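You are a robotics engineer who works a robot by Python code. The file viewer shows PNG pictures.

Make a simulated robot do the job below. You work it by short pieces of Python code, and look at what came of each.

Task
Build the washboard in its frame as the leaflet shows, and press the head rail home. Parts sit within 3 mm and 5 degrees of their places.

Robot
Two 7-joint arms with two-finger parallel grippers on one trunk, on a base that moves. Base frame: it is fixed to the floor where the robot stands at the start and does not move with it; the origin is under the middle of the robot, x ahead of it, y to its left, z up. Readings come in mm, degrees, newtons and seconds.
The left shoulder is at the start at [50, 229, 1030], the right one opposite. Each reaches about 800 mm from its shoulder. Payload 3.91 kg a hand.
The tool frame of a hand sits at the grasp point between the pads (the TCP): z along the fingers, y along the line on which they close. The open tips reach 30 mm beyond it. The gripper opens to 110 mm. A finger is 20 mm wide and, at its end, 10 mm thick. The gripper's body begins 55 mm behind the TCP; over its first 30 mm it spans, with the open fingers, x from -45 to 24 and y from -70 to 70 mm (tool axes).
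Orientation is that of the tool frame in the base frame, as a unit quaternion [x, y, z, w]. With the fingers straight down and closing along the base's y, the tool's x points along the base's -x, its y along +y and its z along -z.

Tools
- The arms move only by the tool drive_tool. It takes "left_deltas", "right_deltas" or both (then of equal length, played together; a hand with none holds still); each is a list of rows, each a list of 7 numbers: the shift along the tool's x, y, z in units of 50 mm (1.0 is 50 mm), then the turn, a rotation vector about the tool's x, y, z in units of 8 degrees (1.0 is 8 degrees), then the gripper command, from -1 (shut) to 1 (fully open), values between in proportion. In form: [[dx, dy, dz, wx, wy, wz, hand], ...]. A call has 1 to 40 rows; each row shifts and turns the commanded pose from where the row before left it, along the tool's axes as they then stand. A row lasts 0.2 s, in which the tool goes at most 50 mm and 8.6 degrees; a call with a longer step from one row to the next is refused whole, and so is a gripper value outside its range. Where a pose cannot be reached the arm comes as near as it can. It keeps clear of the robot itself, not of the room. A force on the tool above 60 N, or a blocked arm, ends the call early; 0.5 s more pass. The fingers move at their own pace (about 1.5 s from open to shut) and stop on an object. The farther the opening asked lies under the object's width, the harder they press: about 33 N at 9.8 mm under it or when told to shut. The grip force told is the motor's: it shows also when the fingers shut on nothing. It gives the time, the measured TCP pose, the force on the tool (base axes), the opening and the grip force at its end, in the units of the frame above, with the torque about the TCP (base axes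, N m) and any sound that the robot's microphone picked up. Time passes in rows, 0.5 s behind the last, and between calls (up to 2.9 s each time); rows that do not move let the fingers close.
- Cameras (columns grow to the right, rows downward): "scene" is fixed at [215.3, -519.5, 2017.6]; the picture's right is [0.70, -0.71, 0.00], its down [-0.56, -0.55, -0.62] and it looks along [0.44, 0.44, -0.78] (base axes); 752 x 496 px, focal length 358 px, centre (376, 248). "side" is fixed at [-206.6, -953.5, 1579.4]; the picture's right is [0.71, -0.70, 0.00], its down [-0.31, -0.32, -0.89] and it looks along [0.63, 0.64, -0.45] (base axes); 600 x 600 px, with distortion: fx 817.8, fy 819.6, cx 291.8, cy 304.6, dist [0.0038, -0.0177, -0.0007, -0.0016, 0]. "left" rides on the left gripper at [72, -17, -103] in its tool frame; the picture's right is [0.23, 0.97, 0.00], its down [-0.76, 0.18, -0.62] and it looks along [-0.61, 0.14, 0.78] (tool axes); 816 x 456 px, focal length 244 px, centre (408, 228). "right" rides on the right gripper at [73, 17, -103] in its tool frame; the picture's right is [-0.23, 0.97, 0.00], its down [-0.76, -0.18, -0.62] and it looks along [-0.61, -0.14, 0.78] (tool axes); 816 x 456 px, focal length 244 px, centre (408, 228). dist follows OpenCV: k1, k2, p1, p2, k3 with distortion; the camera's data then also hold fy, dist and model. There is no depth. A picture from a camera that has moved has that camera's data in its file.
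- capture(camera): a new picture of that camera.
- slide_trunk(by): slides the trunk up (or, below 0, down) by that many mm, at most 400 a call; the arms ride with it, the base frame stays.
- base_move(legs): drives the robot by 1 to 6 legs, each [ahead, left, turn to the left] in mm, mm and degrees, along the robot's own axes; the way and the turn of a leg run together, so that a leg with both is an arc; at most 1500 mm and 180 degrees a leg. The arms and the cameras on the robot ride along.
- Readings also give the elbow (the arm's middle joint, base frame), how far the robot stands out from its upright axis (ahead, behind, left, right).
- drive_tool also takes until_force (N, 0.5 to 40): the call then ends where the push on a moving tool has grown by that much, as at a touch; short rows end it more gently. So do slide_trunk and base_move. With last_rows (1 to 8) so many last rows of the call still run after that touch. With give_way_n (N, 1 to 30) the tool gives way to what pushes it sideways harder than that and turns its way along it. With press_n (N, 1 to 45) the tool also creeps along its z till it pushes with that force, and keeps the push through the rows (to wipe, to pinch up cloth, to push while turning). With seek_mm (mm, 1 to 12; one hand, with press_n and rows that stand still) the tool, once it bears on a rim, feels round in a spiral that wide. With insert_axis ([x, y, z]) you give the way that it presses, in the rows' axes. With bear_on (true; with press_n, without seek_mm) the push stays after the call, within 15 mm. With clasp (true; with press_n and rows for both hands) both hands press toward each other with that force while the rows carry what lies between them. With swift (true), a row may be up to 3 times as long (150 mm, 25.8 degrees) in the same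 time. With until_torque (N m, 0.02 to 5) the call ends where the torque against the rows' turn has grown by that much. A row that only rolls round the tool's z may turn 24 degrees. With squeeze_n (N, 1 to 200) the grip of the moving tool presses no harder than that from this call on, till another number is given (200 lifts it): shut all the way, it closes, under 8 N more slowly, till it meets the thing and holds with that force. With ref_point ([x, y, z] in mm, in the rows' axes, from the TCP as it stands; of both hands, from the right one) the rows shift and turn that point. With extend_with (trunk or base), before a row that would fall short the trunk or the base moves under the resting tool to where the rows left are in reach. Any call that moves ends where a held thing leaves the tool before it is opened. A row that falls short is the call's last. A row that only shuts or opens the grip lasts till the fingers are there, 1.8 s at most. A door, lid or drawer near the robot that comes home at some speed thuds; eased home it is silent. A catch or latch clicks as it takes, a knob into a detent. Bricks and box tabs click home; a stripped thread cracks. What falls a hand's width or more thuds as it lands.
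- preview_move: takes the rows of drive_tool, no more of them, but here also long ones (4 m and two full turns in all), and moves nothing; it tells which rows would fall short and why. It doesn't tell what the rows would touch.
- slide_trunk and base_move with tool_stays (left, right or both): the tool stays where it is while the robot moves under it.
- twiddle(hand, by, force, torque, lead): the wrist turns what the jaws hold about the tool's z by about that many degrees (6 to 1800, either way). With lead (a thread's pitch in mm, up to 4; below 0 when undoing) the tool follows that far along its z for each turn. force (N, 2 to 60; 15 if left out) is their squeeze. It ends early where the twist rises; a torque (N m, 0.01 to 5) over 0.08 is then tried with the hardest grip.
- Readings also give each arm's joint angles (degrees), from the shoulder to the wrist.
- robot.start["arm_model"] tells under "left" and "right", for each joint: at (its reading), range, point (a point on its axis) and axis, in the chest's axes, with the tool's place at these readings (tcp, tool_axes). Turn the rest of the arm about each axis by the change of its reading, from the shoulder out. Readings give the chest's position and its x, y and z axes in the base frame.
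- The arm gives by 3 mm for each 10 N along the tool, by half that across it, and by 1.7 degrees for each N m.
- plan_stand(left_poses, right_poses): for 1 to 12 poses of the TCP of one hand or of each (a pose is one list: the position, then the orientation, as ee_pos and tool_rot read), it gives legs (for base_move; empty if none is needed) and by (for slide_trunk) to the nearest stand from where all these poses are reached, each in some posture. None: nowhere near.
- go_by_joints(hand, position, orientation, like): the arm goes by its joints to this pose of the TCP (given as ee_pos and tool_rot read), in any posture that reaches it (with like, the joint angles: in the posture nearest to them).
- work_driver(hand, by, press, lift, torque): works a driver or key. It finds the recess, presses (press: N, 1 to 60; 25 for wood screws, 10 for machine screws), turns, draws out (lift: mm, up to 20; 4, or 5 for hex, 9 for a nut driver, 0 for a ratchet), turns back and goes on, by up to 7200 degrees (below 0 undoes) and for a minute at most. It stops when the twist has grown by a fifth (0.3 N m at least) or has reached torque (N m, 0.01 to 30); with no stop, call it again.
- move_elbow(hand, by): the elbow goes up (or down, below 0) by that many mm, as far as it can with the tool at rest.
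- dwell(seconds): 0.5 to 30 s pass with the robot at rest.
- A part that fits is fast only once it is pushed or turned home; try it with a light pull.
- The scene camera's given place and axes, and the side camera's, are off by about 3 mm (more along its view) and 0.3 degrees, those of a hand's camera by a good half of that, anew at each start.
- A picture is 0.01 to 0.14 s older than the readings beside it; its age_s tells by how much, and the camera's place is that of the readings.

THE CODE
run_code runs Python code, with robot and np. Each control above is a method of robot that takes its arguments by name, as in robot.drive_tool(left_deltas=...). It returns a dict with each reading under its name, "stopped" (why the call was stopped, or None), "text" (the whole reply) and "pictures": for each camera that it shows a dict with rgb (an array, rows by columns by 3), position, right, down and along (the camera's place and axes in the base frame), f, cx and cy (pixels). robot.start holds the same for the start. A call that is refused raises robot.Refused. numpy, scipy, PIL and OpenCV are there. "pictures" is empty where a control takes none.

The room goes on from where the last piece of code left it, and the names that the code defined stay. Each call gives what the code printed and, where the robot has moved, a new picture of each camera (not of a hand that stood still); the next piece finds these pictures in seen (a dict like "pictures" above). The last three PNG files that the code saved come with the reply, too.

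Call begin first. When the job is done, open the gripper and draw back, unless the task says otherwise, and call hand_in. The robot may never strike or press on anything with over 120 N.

Request:
begin()

```text
The code runs in /workdir/runs/start0.
t: 0.0
left_ee_pos: [393.8, 137.8, 1048.8]
left_tool_rot: [-0.001, 1.0, -0.001, 0.001]
left_force: [-0.4, -0.9, 0.5]
left_wrist_torque: [0.03, 0.02, 0.02]
left_grip_width: 110.0
left_grip_force: 0.0
left_joint angles: [111.9, 36.8, -78.0, 102.8, -66.1, 109.6, -107.8]
left_elbow: [286.1, 400.4, 1129.9]
right_ee_pos: [354.1, -218.9, 1108.6]
right_tool_rot: [0.0, 1.0, 0.0, -0.001]
right_force: [-0.3, -0.7, -0.5]
right_wrist_torque: [0.01, 0.04, 0.01]
right_grip_width: 110.0
right_grip_force: 0.1
right_joint angles: [126.8, 49.5, -83.9, 104.2, -55.8, 115.2, -116.1]
right_elbow: [224.3, -451.4, 1161.7]
trunk travel left (down, up): [-250.0, 253.0]
robot x, y, heading: [0.0, -1.1, -0.2]
stands out: [438.0, 295.0, 464.0, 516.0]
chest position: [0.3, -0.3, 1030.4]
chest axes: [[1.0, 0.0, 0.0], [0.0, 1.0, 0.0], [0.0, 0.0, 1.0]]
at 0 s; pictures: scene, right, left, side
```

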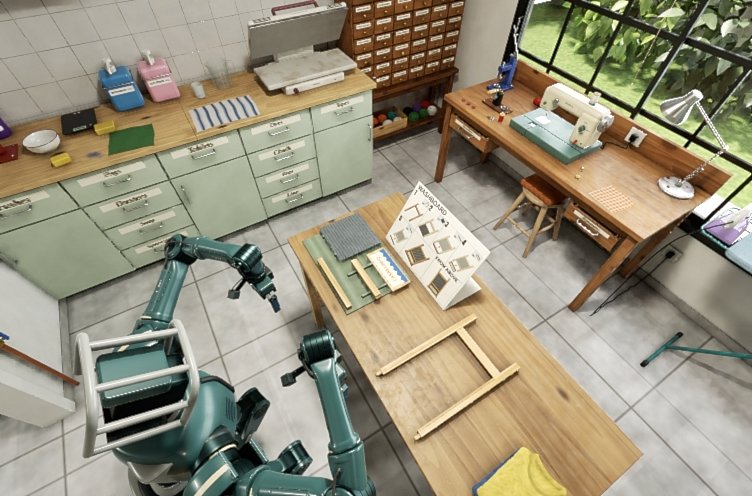

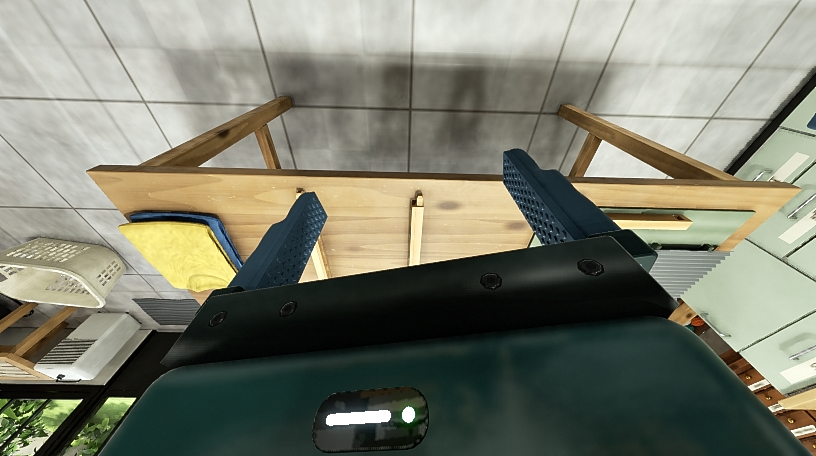

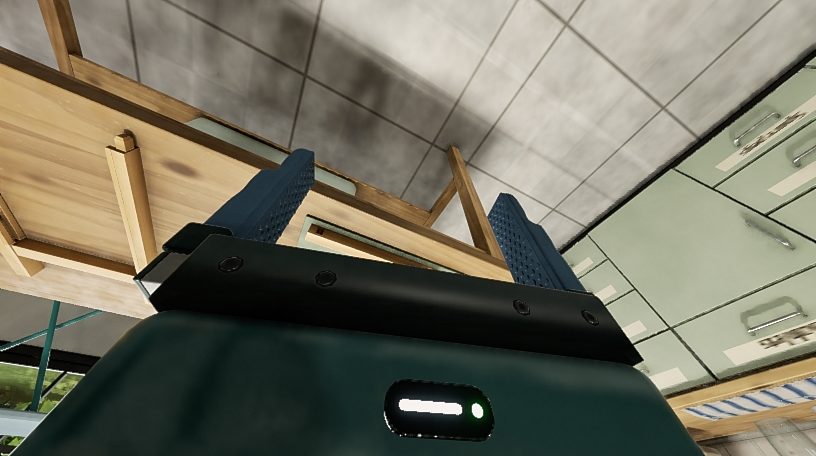

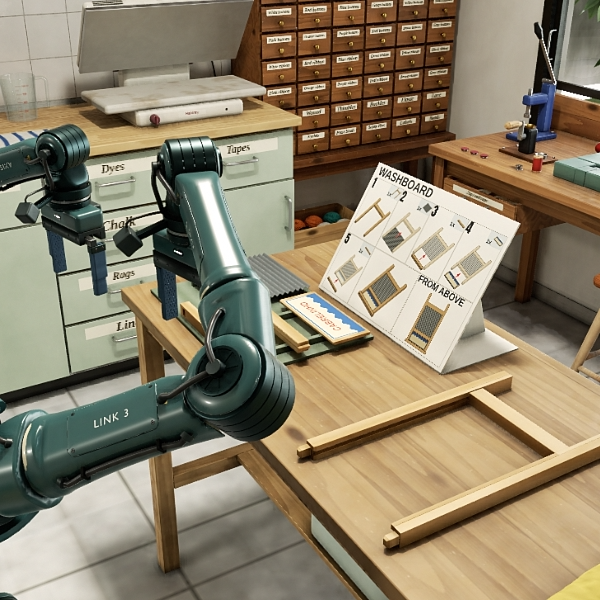

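```python
from PIL import Image
import cv2
print(robot.start.keys())
P=robot.start['pictures']
for k,v in P.items():
    print(k,{a:(b if a!='rgb' else b.shape) for a,b in v.items()})
def crop(pic,x0,y0,x1,y1,s,name):
    im=Image.fromarray(pic['rgb'] if isinstance(pic,dict) else pic).crop((x0,y0,x1,y1))
    im=im.resize((int((x1-x0)*s),int((y1-y0)*s)),Image.LANCZOS); im.save(name)
crop(P['side'],310,150,530,385,5,'a.png')
crop(P['scene'],290,170,540,450,4,'b.png')
print(robot.start['arm_model'])
```

```text
dict_keys(['stopped', 'text', 't', 'left_ee_pos', 'left_tool_rot', 'left_force', 'left_wrist_torque', 'left_grip_width', 'left_grip_force', 'left_joint angles', 'left_elbow', 'right_ee_pos', 'right_tool_rot', 'right_force', 'right_wrist_torque', 'right_grip_width', 'right_grip_force', 'right_joint angles', 'right_elbow', 'trunk travel left (down, up)', 'robot x, y, heading', 'stands out', 'chest position', 'chest axes', 'pictures', 'arm_model'])
scene {'position': array([ 215.3, -519.5, 2017.6]), 'right': array([ 0.7042, -0.71  ,  0.    ]), 'down': array([-0.5571, -0.5525, -0.62  ]), 'along': array([ 0.4402,  0.4366, -0.7846]), 'f': 358.1, 'cx': 376.0, 'cy': 248.0, 'age_s': 0.086, 'rgb': (496, 752, 3)}
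right {'position': array([ 280.4, -203.8, 1212.8]), 'right': array([2.285e-01, 9.736e-01, 9.000e-04]), 'down': array([ 0.7602, -0.1791,  0.6245]), 'along': array([ 0.6081, -0.1421, -0.781 ]), 'f': 243.6, 'cx': 408.0, 'cy': 228.0, 'age_s': 0.045, 'rgb': (456, 816, 3)}
left {'position': array([ 320.8,  122. , 1151.3]), 'right': array([-2.287e-01,  9.734e-01, -1.000e-04]), 'down': array([0.761 , 0.1789, 0.6235]), 'along': array([ 0.6071,  0.1427, -0.7818]), 'f': 243.6, 'cx': 408.0, 'cy': 228.0, 'age_s': 0.033, 'rgb': (456, 816, 3)}
side {'position': array([-206.6, -953.5, 1579.4]), 'right': array([ 0.7113, -0.7029,  0.    ]), 'down': array([-0.3145, -0.3183, -0.8943]), 'along': array([ 0.6286,  0.6361, -0.4474]), 'f': 817.8, 'cx': 291.8, 'cy': 304.6, 'fy': 819.6, 'dist': array([ 0.0038, -0.0177, -0.0007, -0.0016,  0.    ]), 'model': 'radial', 'age_s': 0.101, 'rgb': (600, 600, 3)}
{'left': {'at': [111.88, 36.8, -77.97, 102.82, -66.1, 109.57, -107.82], 'range': [[-66.0, 170.0], [-23.0, 147.0], [-147.0, 147.0], [2.0, 144.0], [-164.0, 164.0], [-115.0, 115.0], [-172.0, 172.0]], 'point': [[50.0, 164.6, 0.0], [50.0, 229.0, 0.0], [119.1, 284.7, 27.8], [289.7, 399.1, 100.7], [334.0, 321.2, 140.6], [393.1, 138.3, 209.0], [393.1, 138.3, 154.0]], 'axis': [[0.0, -1.0, 0.0], [-0.3727, 0.0, 0.928], [-0.743, -0.5991, -0.2984], [0.4804, -0.1669, -0.861], [-0.2896, 0.8965, -0.3354], [0.9515, 0.3076, 0.0008], [-0.0009, 0.0003, 1.0]], 'slides': [False, False, False, False, False, False, False], 'tcp': [393.3, 138.3, 19.0], 'tool_axes': [[-1.0, -0.0018, -0.0009], [-0.0018, 1.0, -0.0003], [0.0009, -0.0003, -1.0]]}, 'right': {'at': [126.8, 49.51, -83.92, 104.24, -55.76, 115.16, -116.07], 'range': [[-66.0, 170.0], [-23.0, 147.0], [-147.0, 147.0], [2.0, 144.0], [-164.0, 164.0], [-115.0, 115.0], [-172.0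, 172.0]], 'point': [[50.0, -164.6, 0.0], [50.0, -229.0, 0.0], [98.4, -299.7, 36.2], [222.0, -451.9, 131.3], [272.9, -385.4, 182.4], [354.0, -219.6, 269.2], [354.0, -219.5, 214.2]], 'axis': [[0.0, -1.0, 0.0], [0.599, 0.0, -0.8007], [0.5199, -0.7606, 0.3889], [-0.6601, -0.0688, 0.748], [0.3976, 0.8129, 0.4256], [-0.8983, 0.4394, -0.0001], [0.0003, 0.0004, -1.0]], 'slides': [False, False, False, False, False, False, False], 'tcp': [354.1, -219.5, 79.2], 'tool_axes': [[-1.0, -0.0001, -0.0003], [-0.0001, 1.0, 0.0004], [0.0003, 0.0004, -1.0]]}}
at 0 s; pictures: a.png, b.png
```

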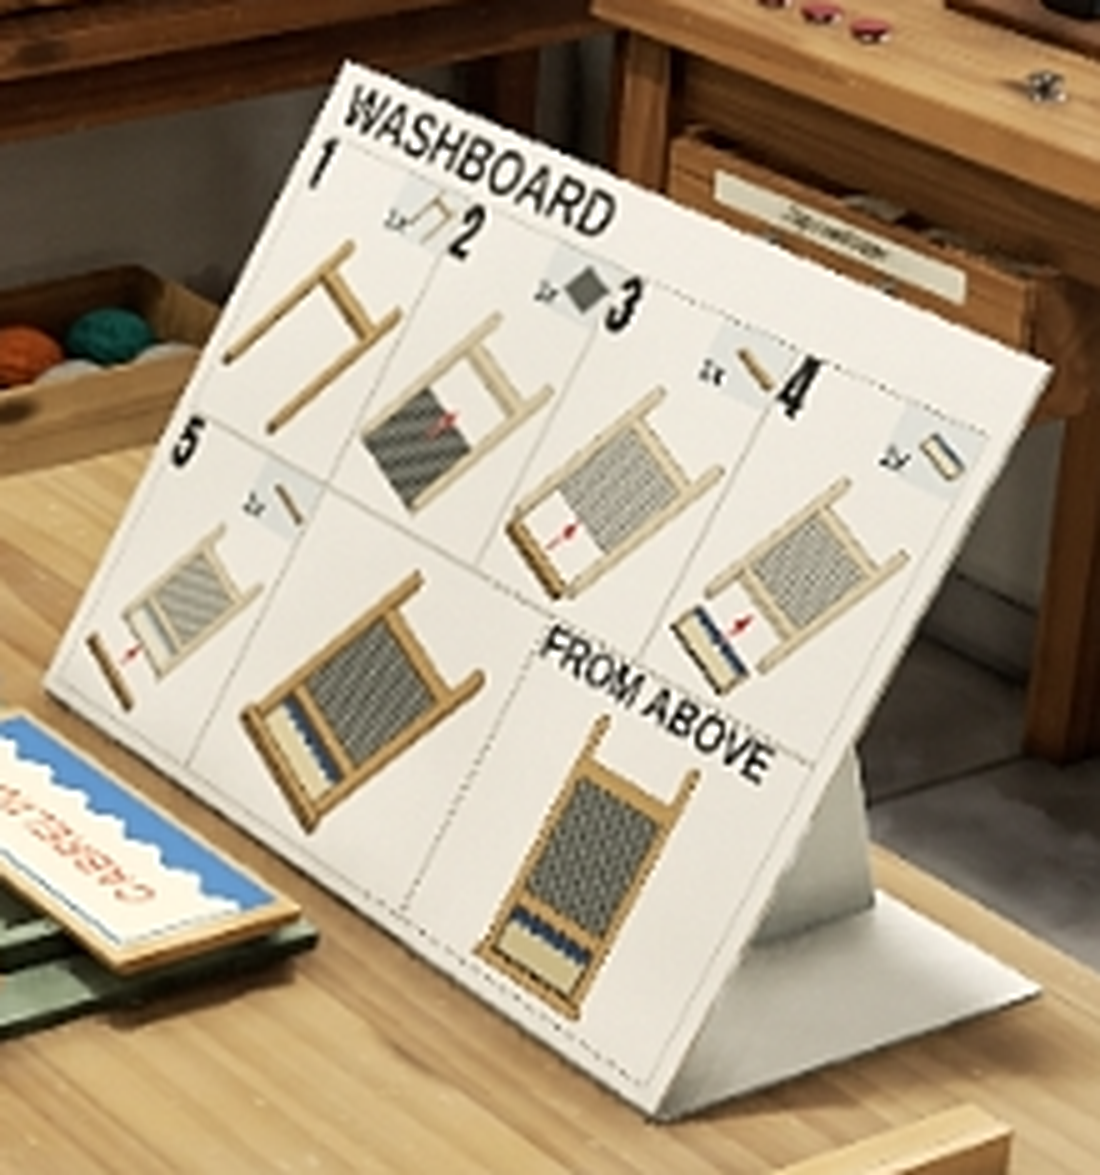

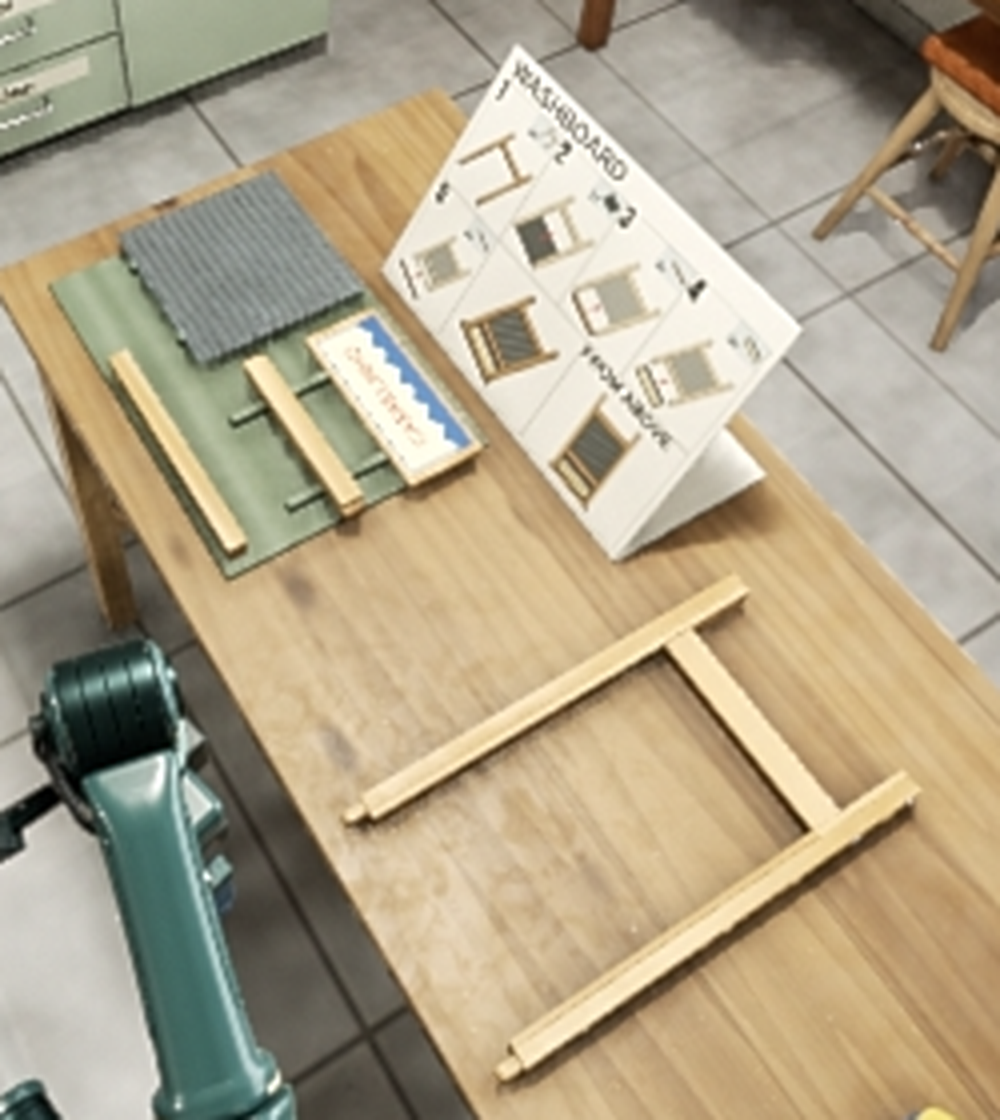

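```python
from scipy.spatial.transform import Rotation as Rot
np.set_printoptions(precision=1,suppress=True)
def ray(pic,u,v):
    f=pic['f']; fy=pic.get('fy',f)
    x=(u-pic['cx'])/f; y=(v-pic['cy'])/fy
    if 'dist' in pic:
        K=np.array([[f,0,pic['cx']],[0,fy,pic['cy']],[0,0,1]])
        x,y=cv2.undistortPoints(np.array([[[u,v]]],float),K,np.array(pic['dist'],float))[0,0]
    d=x*np.array(pic['right'])+y*np.array(pic['down'])+np.array(pic['along'])
    return np.array(pic['position'],float),d/np.linalg.norm(d)
def onz(pic,u,v,z):
    o,d=ray(pic,u,v); return o+d*(z-o[2])/d[2]
def tri(*obs):
    A=np.zeros((3,3));b=np.zeros(3);R=[]
    for pic,u,v in obs:
        o,d=ray(pic,u,v);M=np.eye(3)-np.outer(d,d);A+=M;b+=M@o;R.append((o,M))
    p=np.linalg.solve(A,b)
    return p,[round(float(np.linalg.norm(M@(p-o))),1) for o,M in R]
def proj(pic,p):
    p=np.atleast_2d(np.array(p,float))-pic['position']
    x=p@pic['right'];y=p@pic['down'];z=p@pic['along']
    x=x/z;y=y/z
    if 'dist' in pic:
        k1,k2,p1,p2,k3=pic['dist'];r=x*x+y*y;s=1+k1*r+k2*r*r+k3*r**3
        x,y=x*s+2*p1*x*y+p2*(r+2*x*x),y*s+p1*(r+2*y*y)+2*p2*x*y
    return np.stack([pic['cx']+pic['f']*x,pic['cy']+pic.get('fy',pic['f'])*y],1)
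sc=P['scene'];sd=P['side']
def b(u,v): return (290+u/4,170+v/4)
def a(u,v): return (310+u/5,150+v/5)
print('leaflet bl',tri((sc,*b(383,272)),(sd,*a(44,693))))
print('leaflet br',tri((sc,*b(617,560)),(sd,*a(655,1120))))
print('leaflet tl',tri((sc,*b(517,45)),(sd,*a(347,60))))
print('leaflet tr',tri((sc,*b(801,328)),(sd,*a(1053,368))))
print('board',tri((sc,*b(482,446)),(sd,*a(302,908))))
print('tenon L',tri((sc,*b(347,820)),(sd,300,452)))
print('tenon R',tri((sc,*b(500,1073)),(sd,387,541)))
print('leg L',tri((sc,*b(748,590)),(sd,512,376)))
print('table corner',tri((sc,288,238),(sd,121,290)))
crop(sd,270,350,600,570,4,'a.png')
crop(sd,150,240,390,380,5,'b.png')
```

```text
leaflet bl (array([966.2, 157.2, 810.7]), [5.5, 5.5])
leaflet br (array([ 865. , -244.5,  810.7]), [4.3, 4.3])
leaflet tl (array([1106.9,  118. , 1073.1]), [4.7, 4.7])
leaflet tr (array([1010.5, -279.5, 1067.6]), [6.4, 6.4])
board (array([858.7, -80.1, 836.3]), [6.0, 6.0])
tenon L (array([ 509.3, -239.1,  823.4]), [5.5, 5.5])
tenon R (array([ 456.3, -453. ,  821.4]), [5.6, 5.6])
leg L (array([ 913.9, -355.1,  833.4]), [6.0, 6.0])
table corner (array([665.9, 469.7, 802.4]), [4.0, 4.0])
at 0 s; pictures: a.png, b.png
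```

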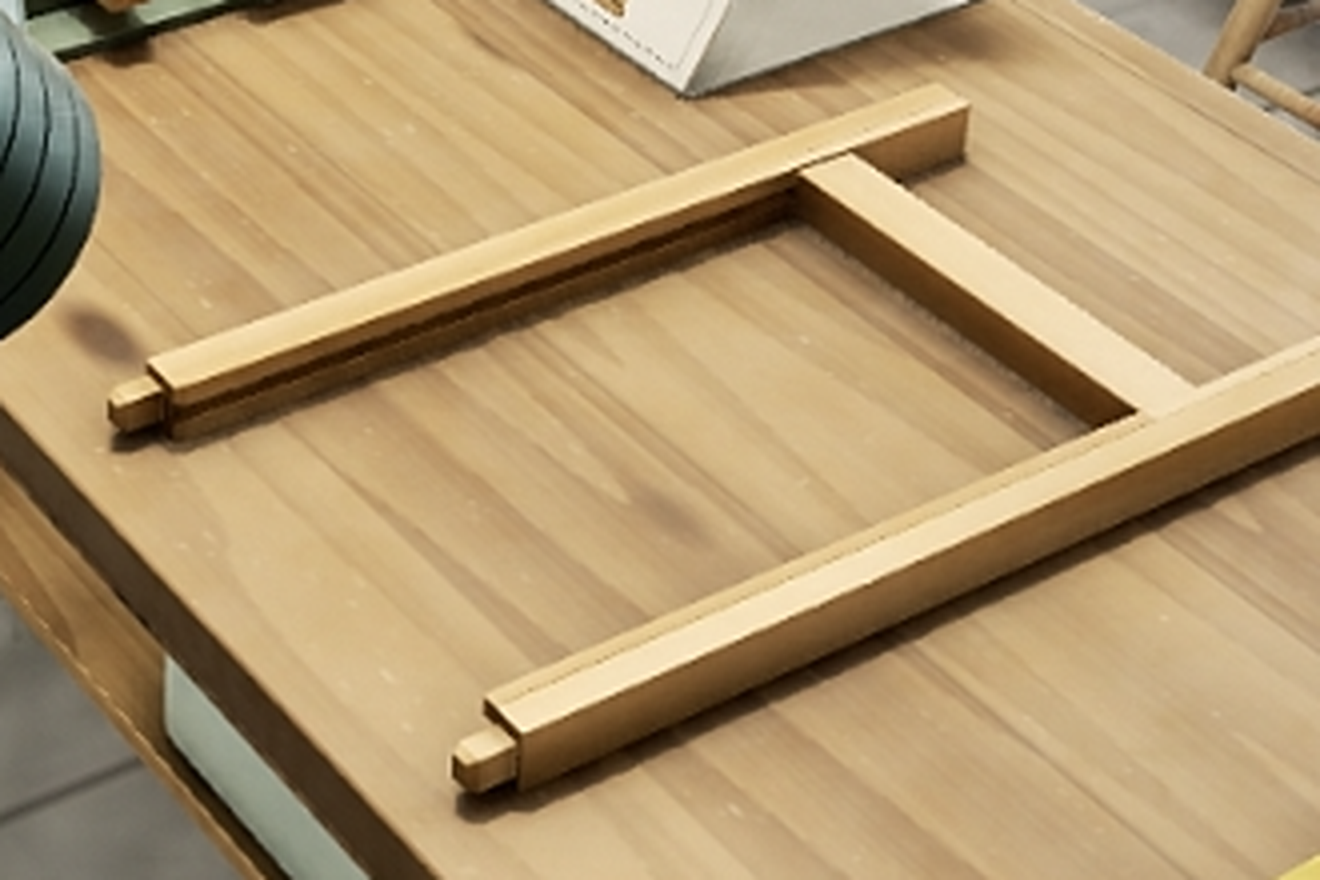

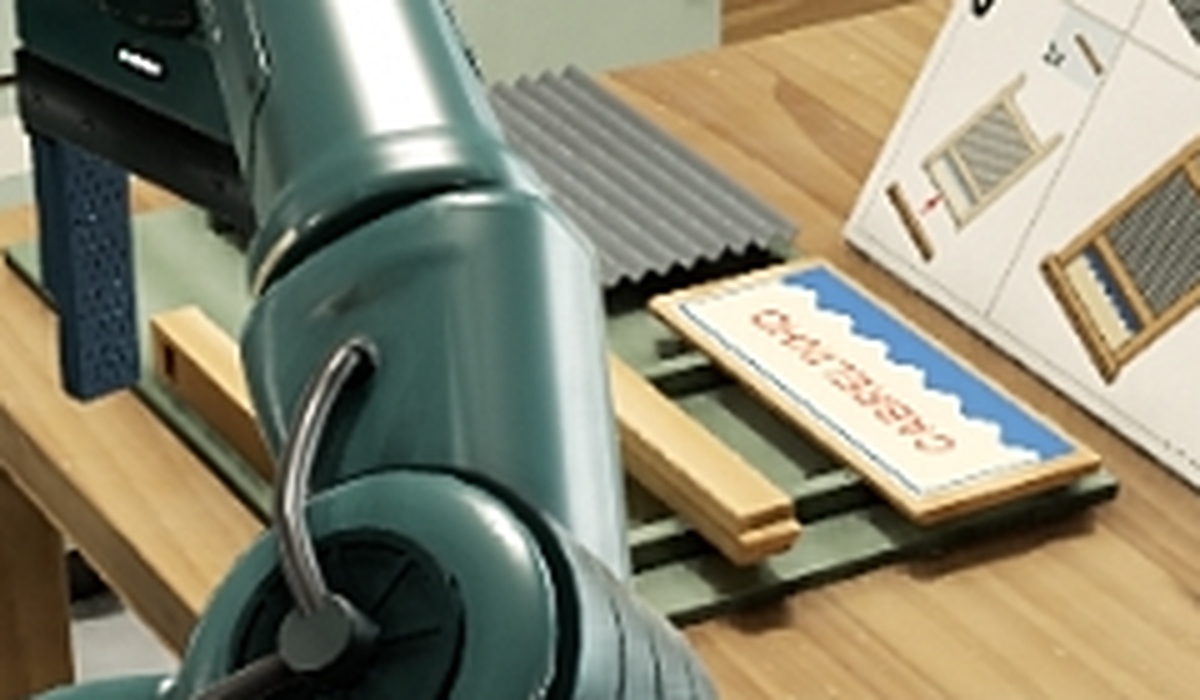

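```python
S={'r':robot.start}
def upd(r):
    S['r']=r; return r
def pose(h):
    r=S['r']; return np.array(r[h+'_ee_pos'],float),Rot.from_quat(r[h+'_tool_rot'])
G={'left':1.0,'right':1.0}
def gw(w): return float(np.clip(w/55-1,-1,1))
def rows_to(p0,R0,p1,R1,g,step=30,astep=6,n=None):
    dp=np.array(p1,float)-p0; rv=(R0.inv()*R1).as_rotvec()
    if n is None: n=int(max(1,np.ceil(np.linalg.norm(dp)/step),np.ceil(np.degrees(np.linalg.norm(rv))/astep)))
    rows=[];R=R0
    for i in range(n):
        d=R.inv().apply(dp/n)/50; w=np.degrees(rv/n)/8
        rows.append([*map(float,d),*map(float,w),g]); R=R*Rot.from_rotvec(rv/n)
    return rows
def show(r,hs=('left','right')):
    s='t=%.1f stop=%s'%(r['t'],r['stopped'])
    for h in hs:
        s+='\n %s p=%s q=%s F=%s T=%s w=%s gf=%s'%(h,r[h+'_ee_pos'],r[h+'_tool_rot'],r[h+'_force'],r[h+'_wrist_torque'],r[h+'_grip_width'],r[h+'_grip_force'])
    print(s)
def move(h,p,R=None,g=None,step=30,astep=6,n=None,pv=False,quiet=False,**kw):
    p0,R0=pose(h)
    if R is None:R=R0
    if g is not None and not pv:G[h]=g
    rows=rows_to(p0,R0,p,R,G[h],step,astep,n)
    if pv:
        r=robot.preview_move(**{h+'_deltas':rows}); print(r['text']); return r
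    for i in range(0,len(rows),40):
        r=upd(robot.drive_tool(**{h+'_deltas':rows[i:i+40]},**kw))
        if r['stopped']:break
    if not quiet: show(r,(h,))
    return r
def Rax(z,y):
    z=np.array(z,float);z/=np.linalg.norm(z);y=np.array(y,float);y-=z*(y@z);y/=np.linalg.norm(y)
    return Rot.from_matrix(np.stack([np.cross(y,z),y,z],1))
TH=np.radians(-14)
U=np.array([np.cos(TH),np.sin(TH),0]);V=np.array([-np.sin(TH),np.cos(TH),0]);Z=np.array([0,0,1.])
def W(u,v,z): return u*U+v*V+z*Z
def T(p): p=np.array(p); return np.array([p@U,p@V,p@Z])
for n_,(u,v,z) in dict(plate1=(120,237,830),plate2=(273,170,830),plate3=(365,290,830),plate4=(203,365,830),mat1=(50,287,810),mat2=(227,578,810),mid1=(243,362,840),mid2=(342,505,840),head1=(110,356,835),head2=(226,548,835),brd1=(307,338,835),brd2=(412,483,835),brd3=(482,446,835)).items():
    print(n_,T(onz(sc,*b(u,v),z)))
print('edge',T(onz(sc,288,238,805)),T(onz(sc,*b(495,1119),805)))
Rd=Rax(-Z,V)
move('left',W(620,330,1030),Rd,pv=True)
```

```text
plate1 [664.7 568.6 830. ]
plate2 [859.2 570.1 830. ]
plate3 [856.  364.4 830. ]
plate4 [661.5 366.2 830. ]
mat1 [573.5 559.7 810. ]
mat2 [570.9 149.2 810. ]
mid1 [695.4 341.5 840. ]
mid2 [694.7 145.5 840. ]
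head1 [583.7 422.5 835. ]
head2 [580.  164.6 835. ]
brd1 [768.5 337.6 835. ]
brd2 [766.4 134.  835. ]
brd3 [848.  133.9 835. ]
edge [528.6 616.8 805. ] [ 529.6 -347.7  805. ]
left hand would fall short: row 9, 10 (row 9: joint 7 at its end (1 is at the shoulder); short by 31.0 mm and 2.0 degrees; no clear posture reaches the last pose from here; it does with the base 100.0 mm ahead and 0.0 to the left; it does with the tool turned by [-7.0, -29.0, 0.0] degrees about the base axes; with extend_with the robot looks for a place from which the rows are in reach)
at 0 s; pictures: scene, side
```

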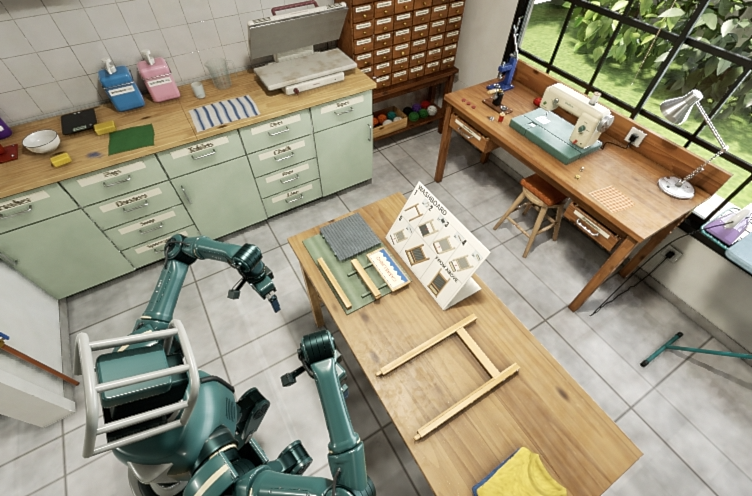

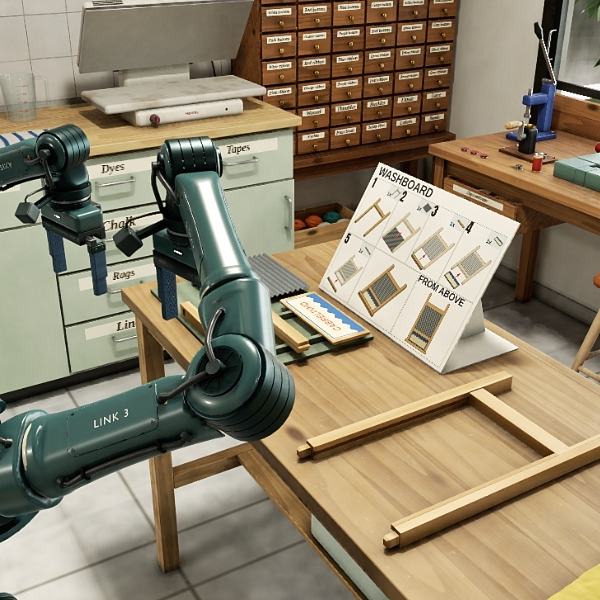

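```python
def Rt(tilt,yaw=0):
    # fingers down, leaned forward (toward +u) by tilt; closing along v; yaw about vertical
    return Rot.from_rotvec(Z*np.radians(yaw))*Rot.from_rotvec(-V*np.radians(tilt))*Rd
print(Rt(20).apply([0,0,1]))
move('left',W(640,330,990),Rt(20),pv=True)
```

```text
[ 0.3 -0.1 -0.9]
left hand would fall short: row 11 (row 11: joint 7 at its end (1 is at the shoulder); short by 9.0 mm and 1.0 degrees; another posture of the arm reaches the last pose; with extend_with the robot looks for a place from which the rows are in reach)
at 0 s; pictures: scene, side
```

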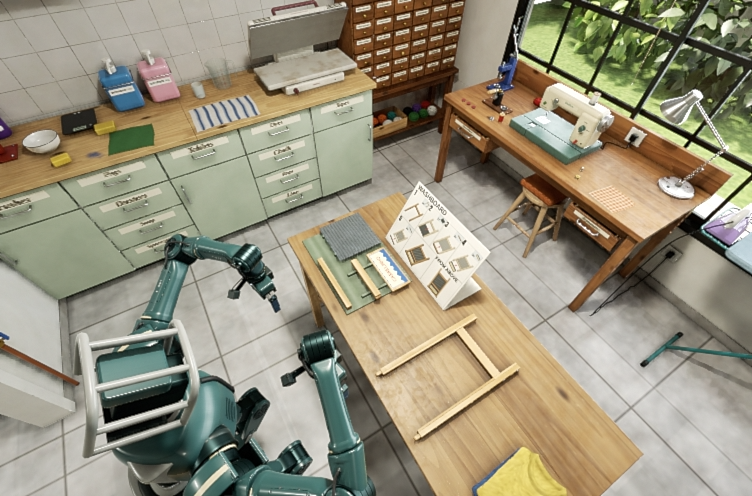

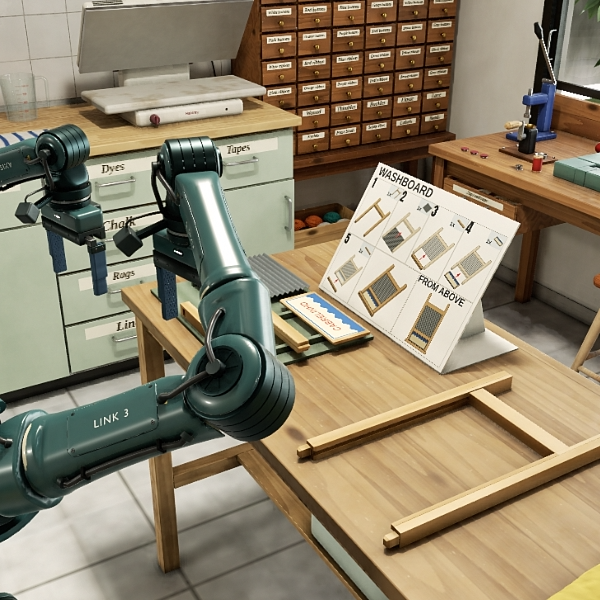

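```python
from scipy.optimize import least_squares
AM=robot.start['arm_model']
def fk(h,q,pts=False):
    m=AM[h];R=np.eye(3);t=np.zeros(3);out=[]
    for i in range(7):
        ax=np.array(m['axis'][i]);ax=ax/np.linalg.norm(ax);p=np.array(m['point'][i])
        out.append(R@p+t)
        Ri=cv2.Rodrigues(ax*np.radians(q[i]-m['at'][i]))[0]
        t=t+R@(p-Ri@p);R=R@Ri
    p=R@np.array(m['tcp'])+t;Rm=R@np.array(m['tool_axes']).T
    return (p,Rm,out) if pts else (p,Rm)
def chest():
    r=S['r'];return np.array(r['chest position']),np.array(r['chest axes']).T
def ik(h,p,R,q0=None,ch=None,margin=3,wq=0.02):
    c,C=ch if ch is not None else chest()
    pl=C.T@(np.array(p)-c);Rl=C.T@R.as_matrix()
    rg=np.array(AM[h]['range']);lo=rg[:,0]+margin;hi=rg[:,1]-margin
    if q0 is None:q0=S['r'][h+'_joint angles']
    q0=np.clip(np.array(q0,float),lo+.1,hi-.1)
    def f(q):
        pp,RR=fk(h,q);return np.r_[pp-pl,np.degrees(Rot.from_matrix(RR@Rl.T).as_rotvec())*4,(q-q0)*wq]
    s=least_squares(f,q0,bounds=(lo,hi),max_nfev=60)
    e=f(s.x);return s.x,np.linalg.norm(e[:3]),np.linalg.norm(e[3:6])/4
def iks(h,p,R,ch=None,n=25,margin=3):
    rg=np.array(AM[h]['range']);out=[];rs=np.random.RandomState(0)
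    c,C=ch if ch is not None else chest()
    for i in range(n):
        q,e,ea=ik(h,p,R,rs.uniform(rg[:,0],rg[:,1]),ch,margin,0.002)
        if e<2 and ea<1:
            el=C@fk(h,q,True)[2][3]+c
            out.append((min((q-rg[:,0]).min(),(rg[:,1]-q).min()),q,el))
    out.sort(key=lambda x:-x[0]);return out
for h in('left','right'):print(fk(h,S['r'][h+'_joint angles'])[0]+chest()[0])
r=move('left',W(590,300,990),Rt(20,8))
print(r['text'])
```

```text
[ 393.7  138.2 1049.4]
[ 354.5 -219.9 1109.8]
t=2.3 stop=None
 left p=[645.0, 150.0, 989.7] q=[0.051, 0.984, -0.008, 0.171] F=[0.6, -0.1, 0.4] T=[0.0, -0.02, 0.02] w=110.0 gf=0.1
t: 2.3
left_ee_pos: [645.0, 150.0, 989.7]
left_tool_rot: [0.051, 0.984, -0.008, 0.171]
left_force: [0.6, -0.1, 0.4]
left_wrist_torque: [0.0, -0.02, 0.02]
left_grip_width: 110.0
left_grip_force: 0.1
left_joint angles: [105.0, 20.8, -91.0, 57.9, -90.7, 84.3, -148.5]
left_elbow: [336.6, 322.3, 1107.3]
right_ee_pos: [354.0, -218.7, 1108.7]
right_tool_rot: [0.0, 1.0, 0.0, -0.001]
right_force: [0.3, -0.3, 0.2]
right_wrist_torque: [0.01, 0.0, 0.02]
right_grip_width: 110.0
right_grip_force: 0.1
right_joint angles: [126.7, 49.6, -84.0, 104.4, -55.8, 115.1, -116.1]
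right_elbow: [227.2, -451.9, 1163.2]
left joints allow a turn about the tool's z of: [20.0, -320.0]
trunk travel left (down, up): [-250.0, 253.0]
robot x, y, heading: [0.0, -1.1, -0.2]
stands out: [670.0, 295.0, 383.0, 516.0]
chest position: [-0.2, 1.1, 1031.5]
chest axes: [[1.0, 0.0, 0.0002], [0.0, 1.0, -0.0001], [-0.0002, 0.0001, 1.0]]
at 2 s; pictures: scene, left, side
```

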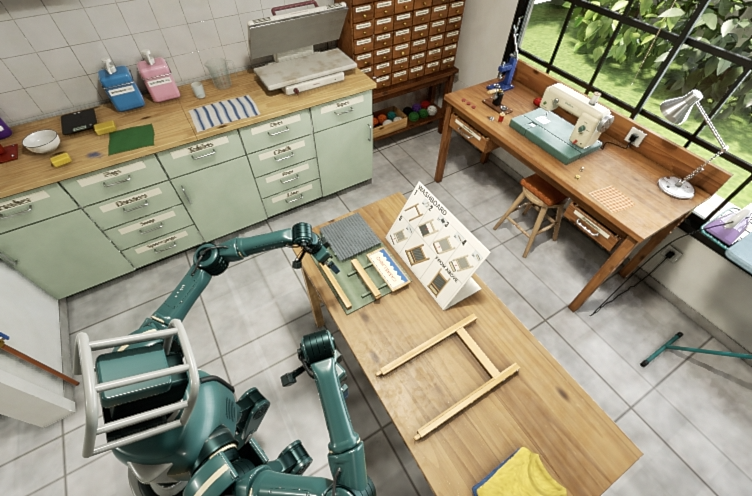

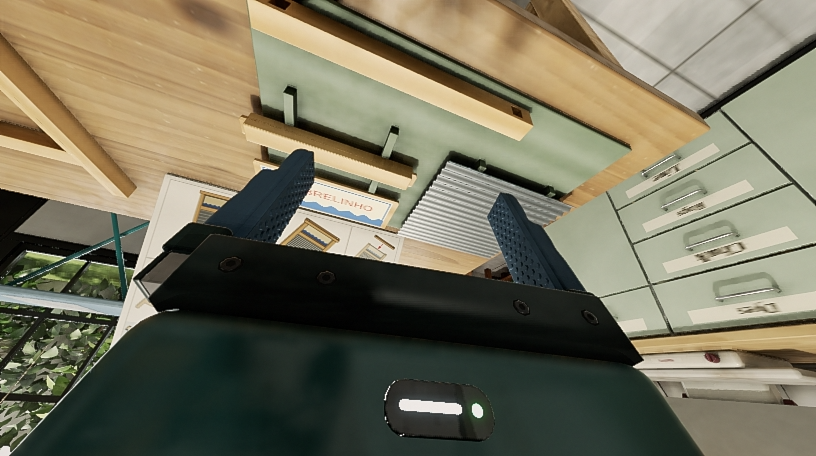

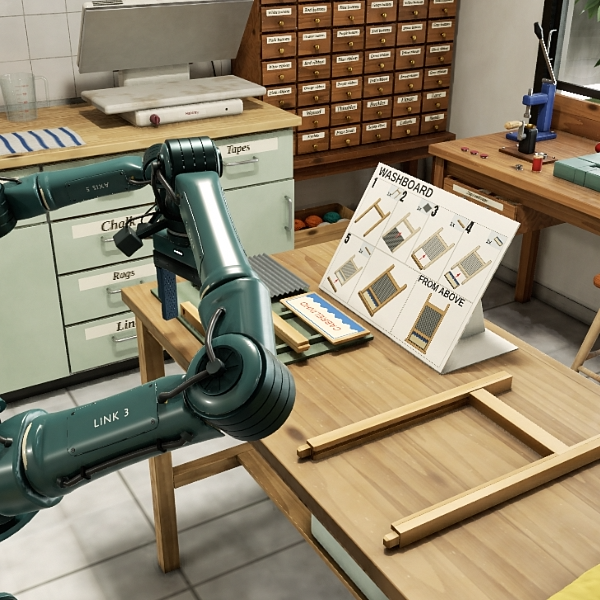

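```python
LOG={}
def snap(cam,name=None):
    r=robot.capture(camera=cam); pic=r['pictures'][cam]
    if name: LOG[name]=pic
    return pic
def cropr(pic,x0,y0,x1,y1,s,name):
    im=Image.fromarray(pic['rgb']).crop((x0,y0,x1,y1))
    im=im.resize((int((x1-x0)*s),int((y1-y0)*s)),Image.LANCZOS).rotate(180); im.save(name)
LOG['L1']=seen['left']
crop(seen['left'],220,0,640,280,3.5,'a.png')
move('left',W(740,230,1030),Rt(55,0),pv=True)
```

```text
every row is in reach
at 2 s; pictures: scene, side, a.png
```

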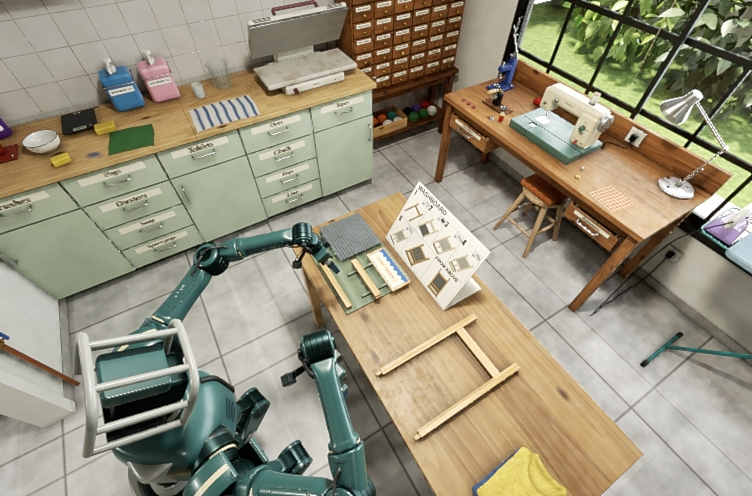

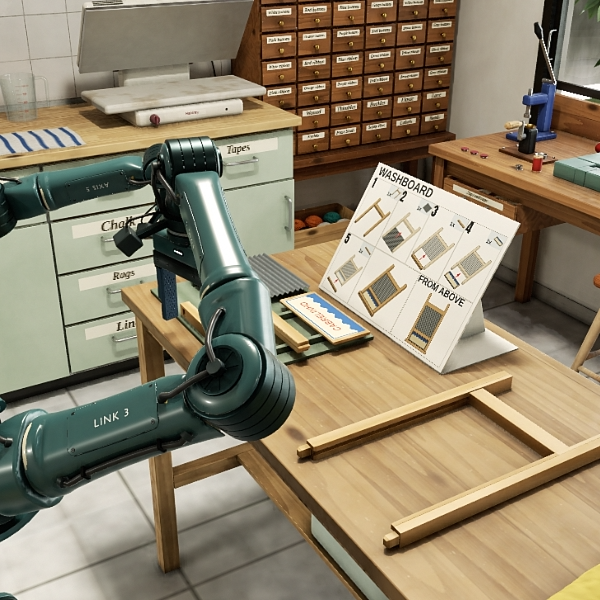

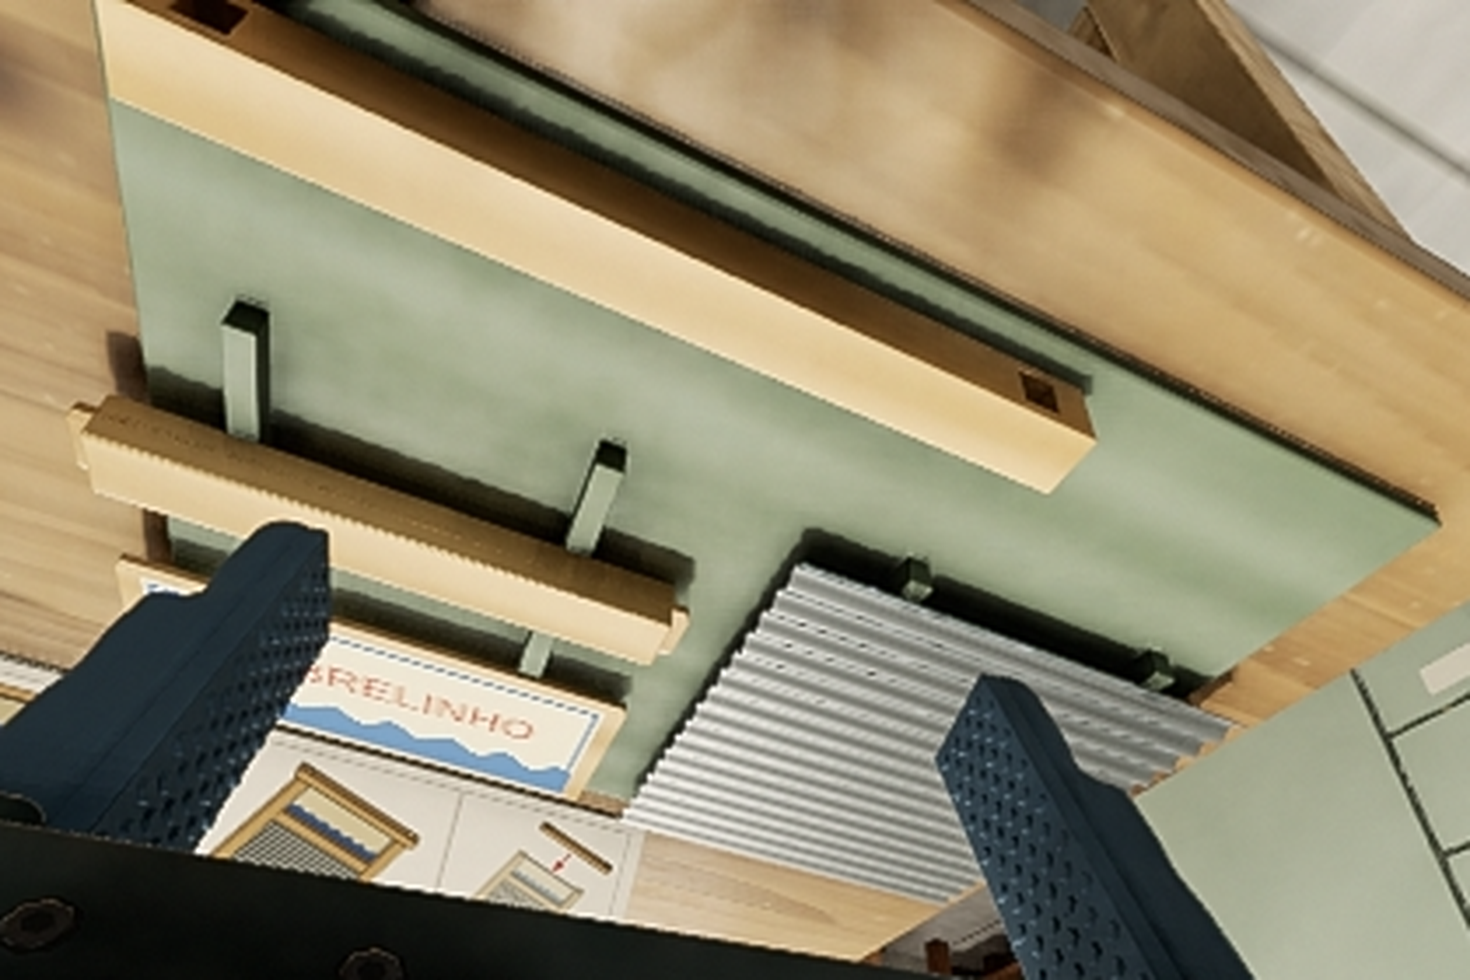

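```python
r=move('left',W(740,230,1030),Rt(55,0))
pic=snap('left','L2')
cropr(pic,100,0,716,290,2.4,'a.png')
```

```text
t=4.2 stop=None
 left p=[772.3, 43.2, 1030.2] q=[0.109, 0.88, -0.057, 0.458] F=[-0.8, -0.7, 0.1] T=[0.02, -0.05, 0.02] w=110.0 gf=0.1
at 4 s; pictures: scene, left, side, a.png
```

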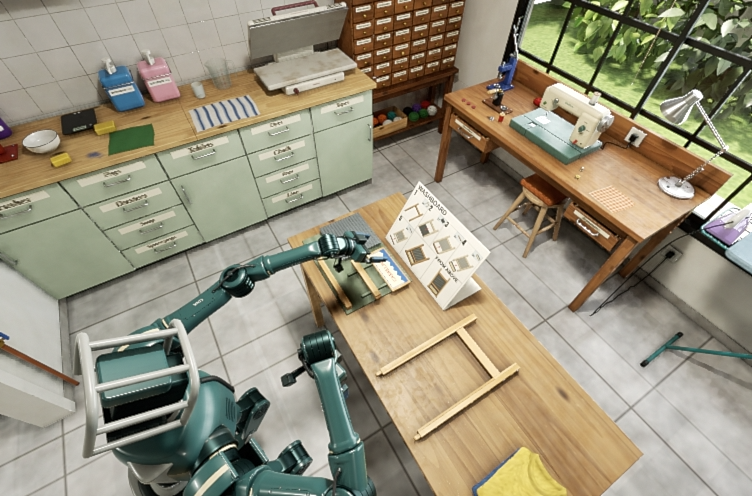

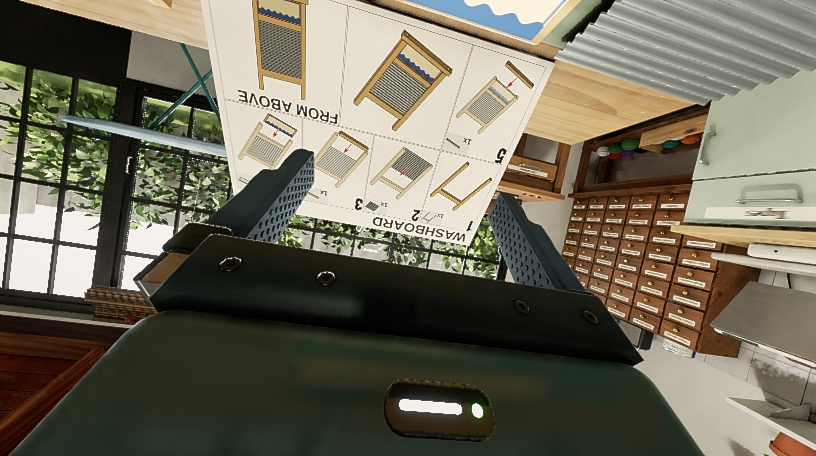

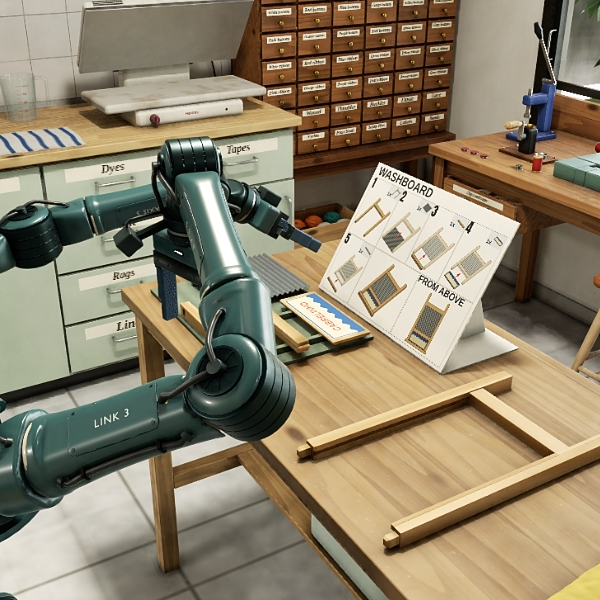

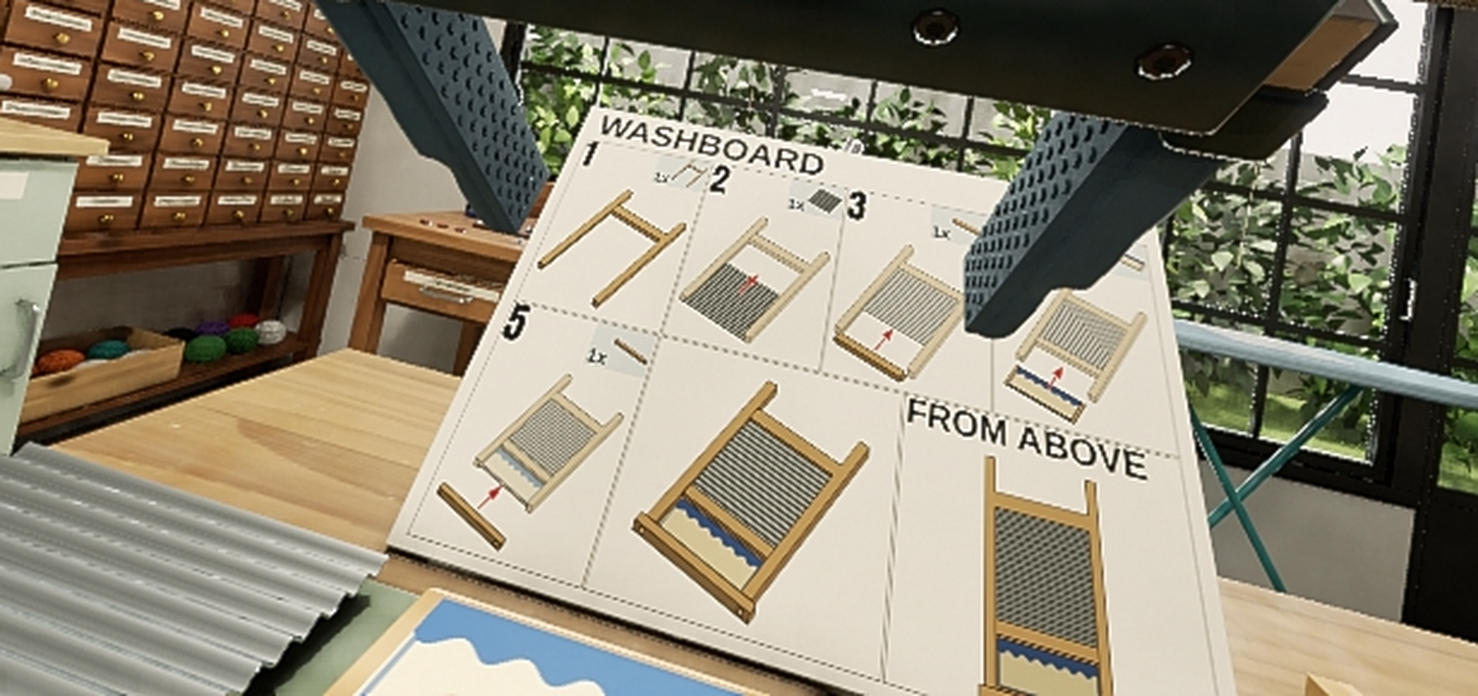

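```python
r=move('left',[430,200,1050],Rax(-Z,[0,1,0])*Rot.from_rotvec([0,0,0]))
r=upd(robot.base_move(legs=[[0,0,-13.8],[60,0,0]]))
print(r['text'])
```

```text
t=7.3 stop=None
 left p=[430.4, 199.9, 1048.9] q=[0.0, 1.0, 0.001, 0.003] F=[-0.6, 0.4, 1.0] T=[0.01, 0.01, 0.01] w=110.0 gf=0.2
t: 9.3
left_ee_pos: [524.2, 77.0, 1049.3]
left_tool_rot: [0.12, 0.993, 0.0, 0.002]
left_force: [0.1, -0.2, 0.0]
left_wrist_torque: [-0.02, 0.01, -0.03]
left_grip_width: 110.0
left_grip_force: 0.0
left_joint angles: [120.5, 43.5, -92.3, 96.8, -65.6, 105.5, -123.7]
left_elbow: [408.9, 340.6, 1149.2]
right_ee_pos: [350.6, -311.6, 1109.3]
right_tool_rot: [0.12, 0.993, -0.001, 0.0]
right_force: [1.1, -0.1, 0.0]
right_wrist_torque: [-0.01, 0.02, 0.01]
right_grip_width: 110.0
right_grip_force: 0.0
right_joint angles: [126.9, 49.4, -83.9, 104.1, -55.7, 115.2, -116.1]
right_elbow: [166.5, -504.2, 1160.1]
trunk travel left (down, up): [-249.0, 254.0]
robot x, y, heading: [60.4, -14.4, -13.7]
stands out: [478.0, 295.0, 491.0, 516.0]
chest position: [57.9, -14.7, 1029.2]
chest axes: [[0.9712, -0.2382, -0.0003], [0.2382, 0.9712, 0.0], [0.0003, -0.0001, 1.0]]
at 9 s; pictures: scene, right, left, side
```

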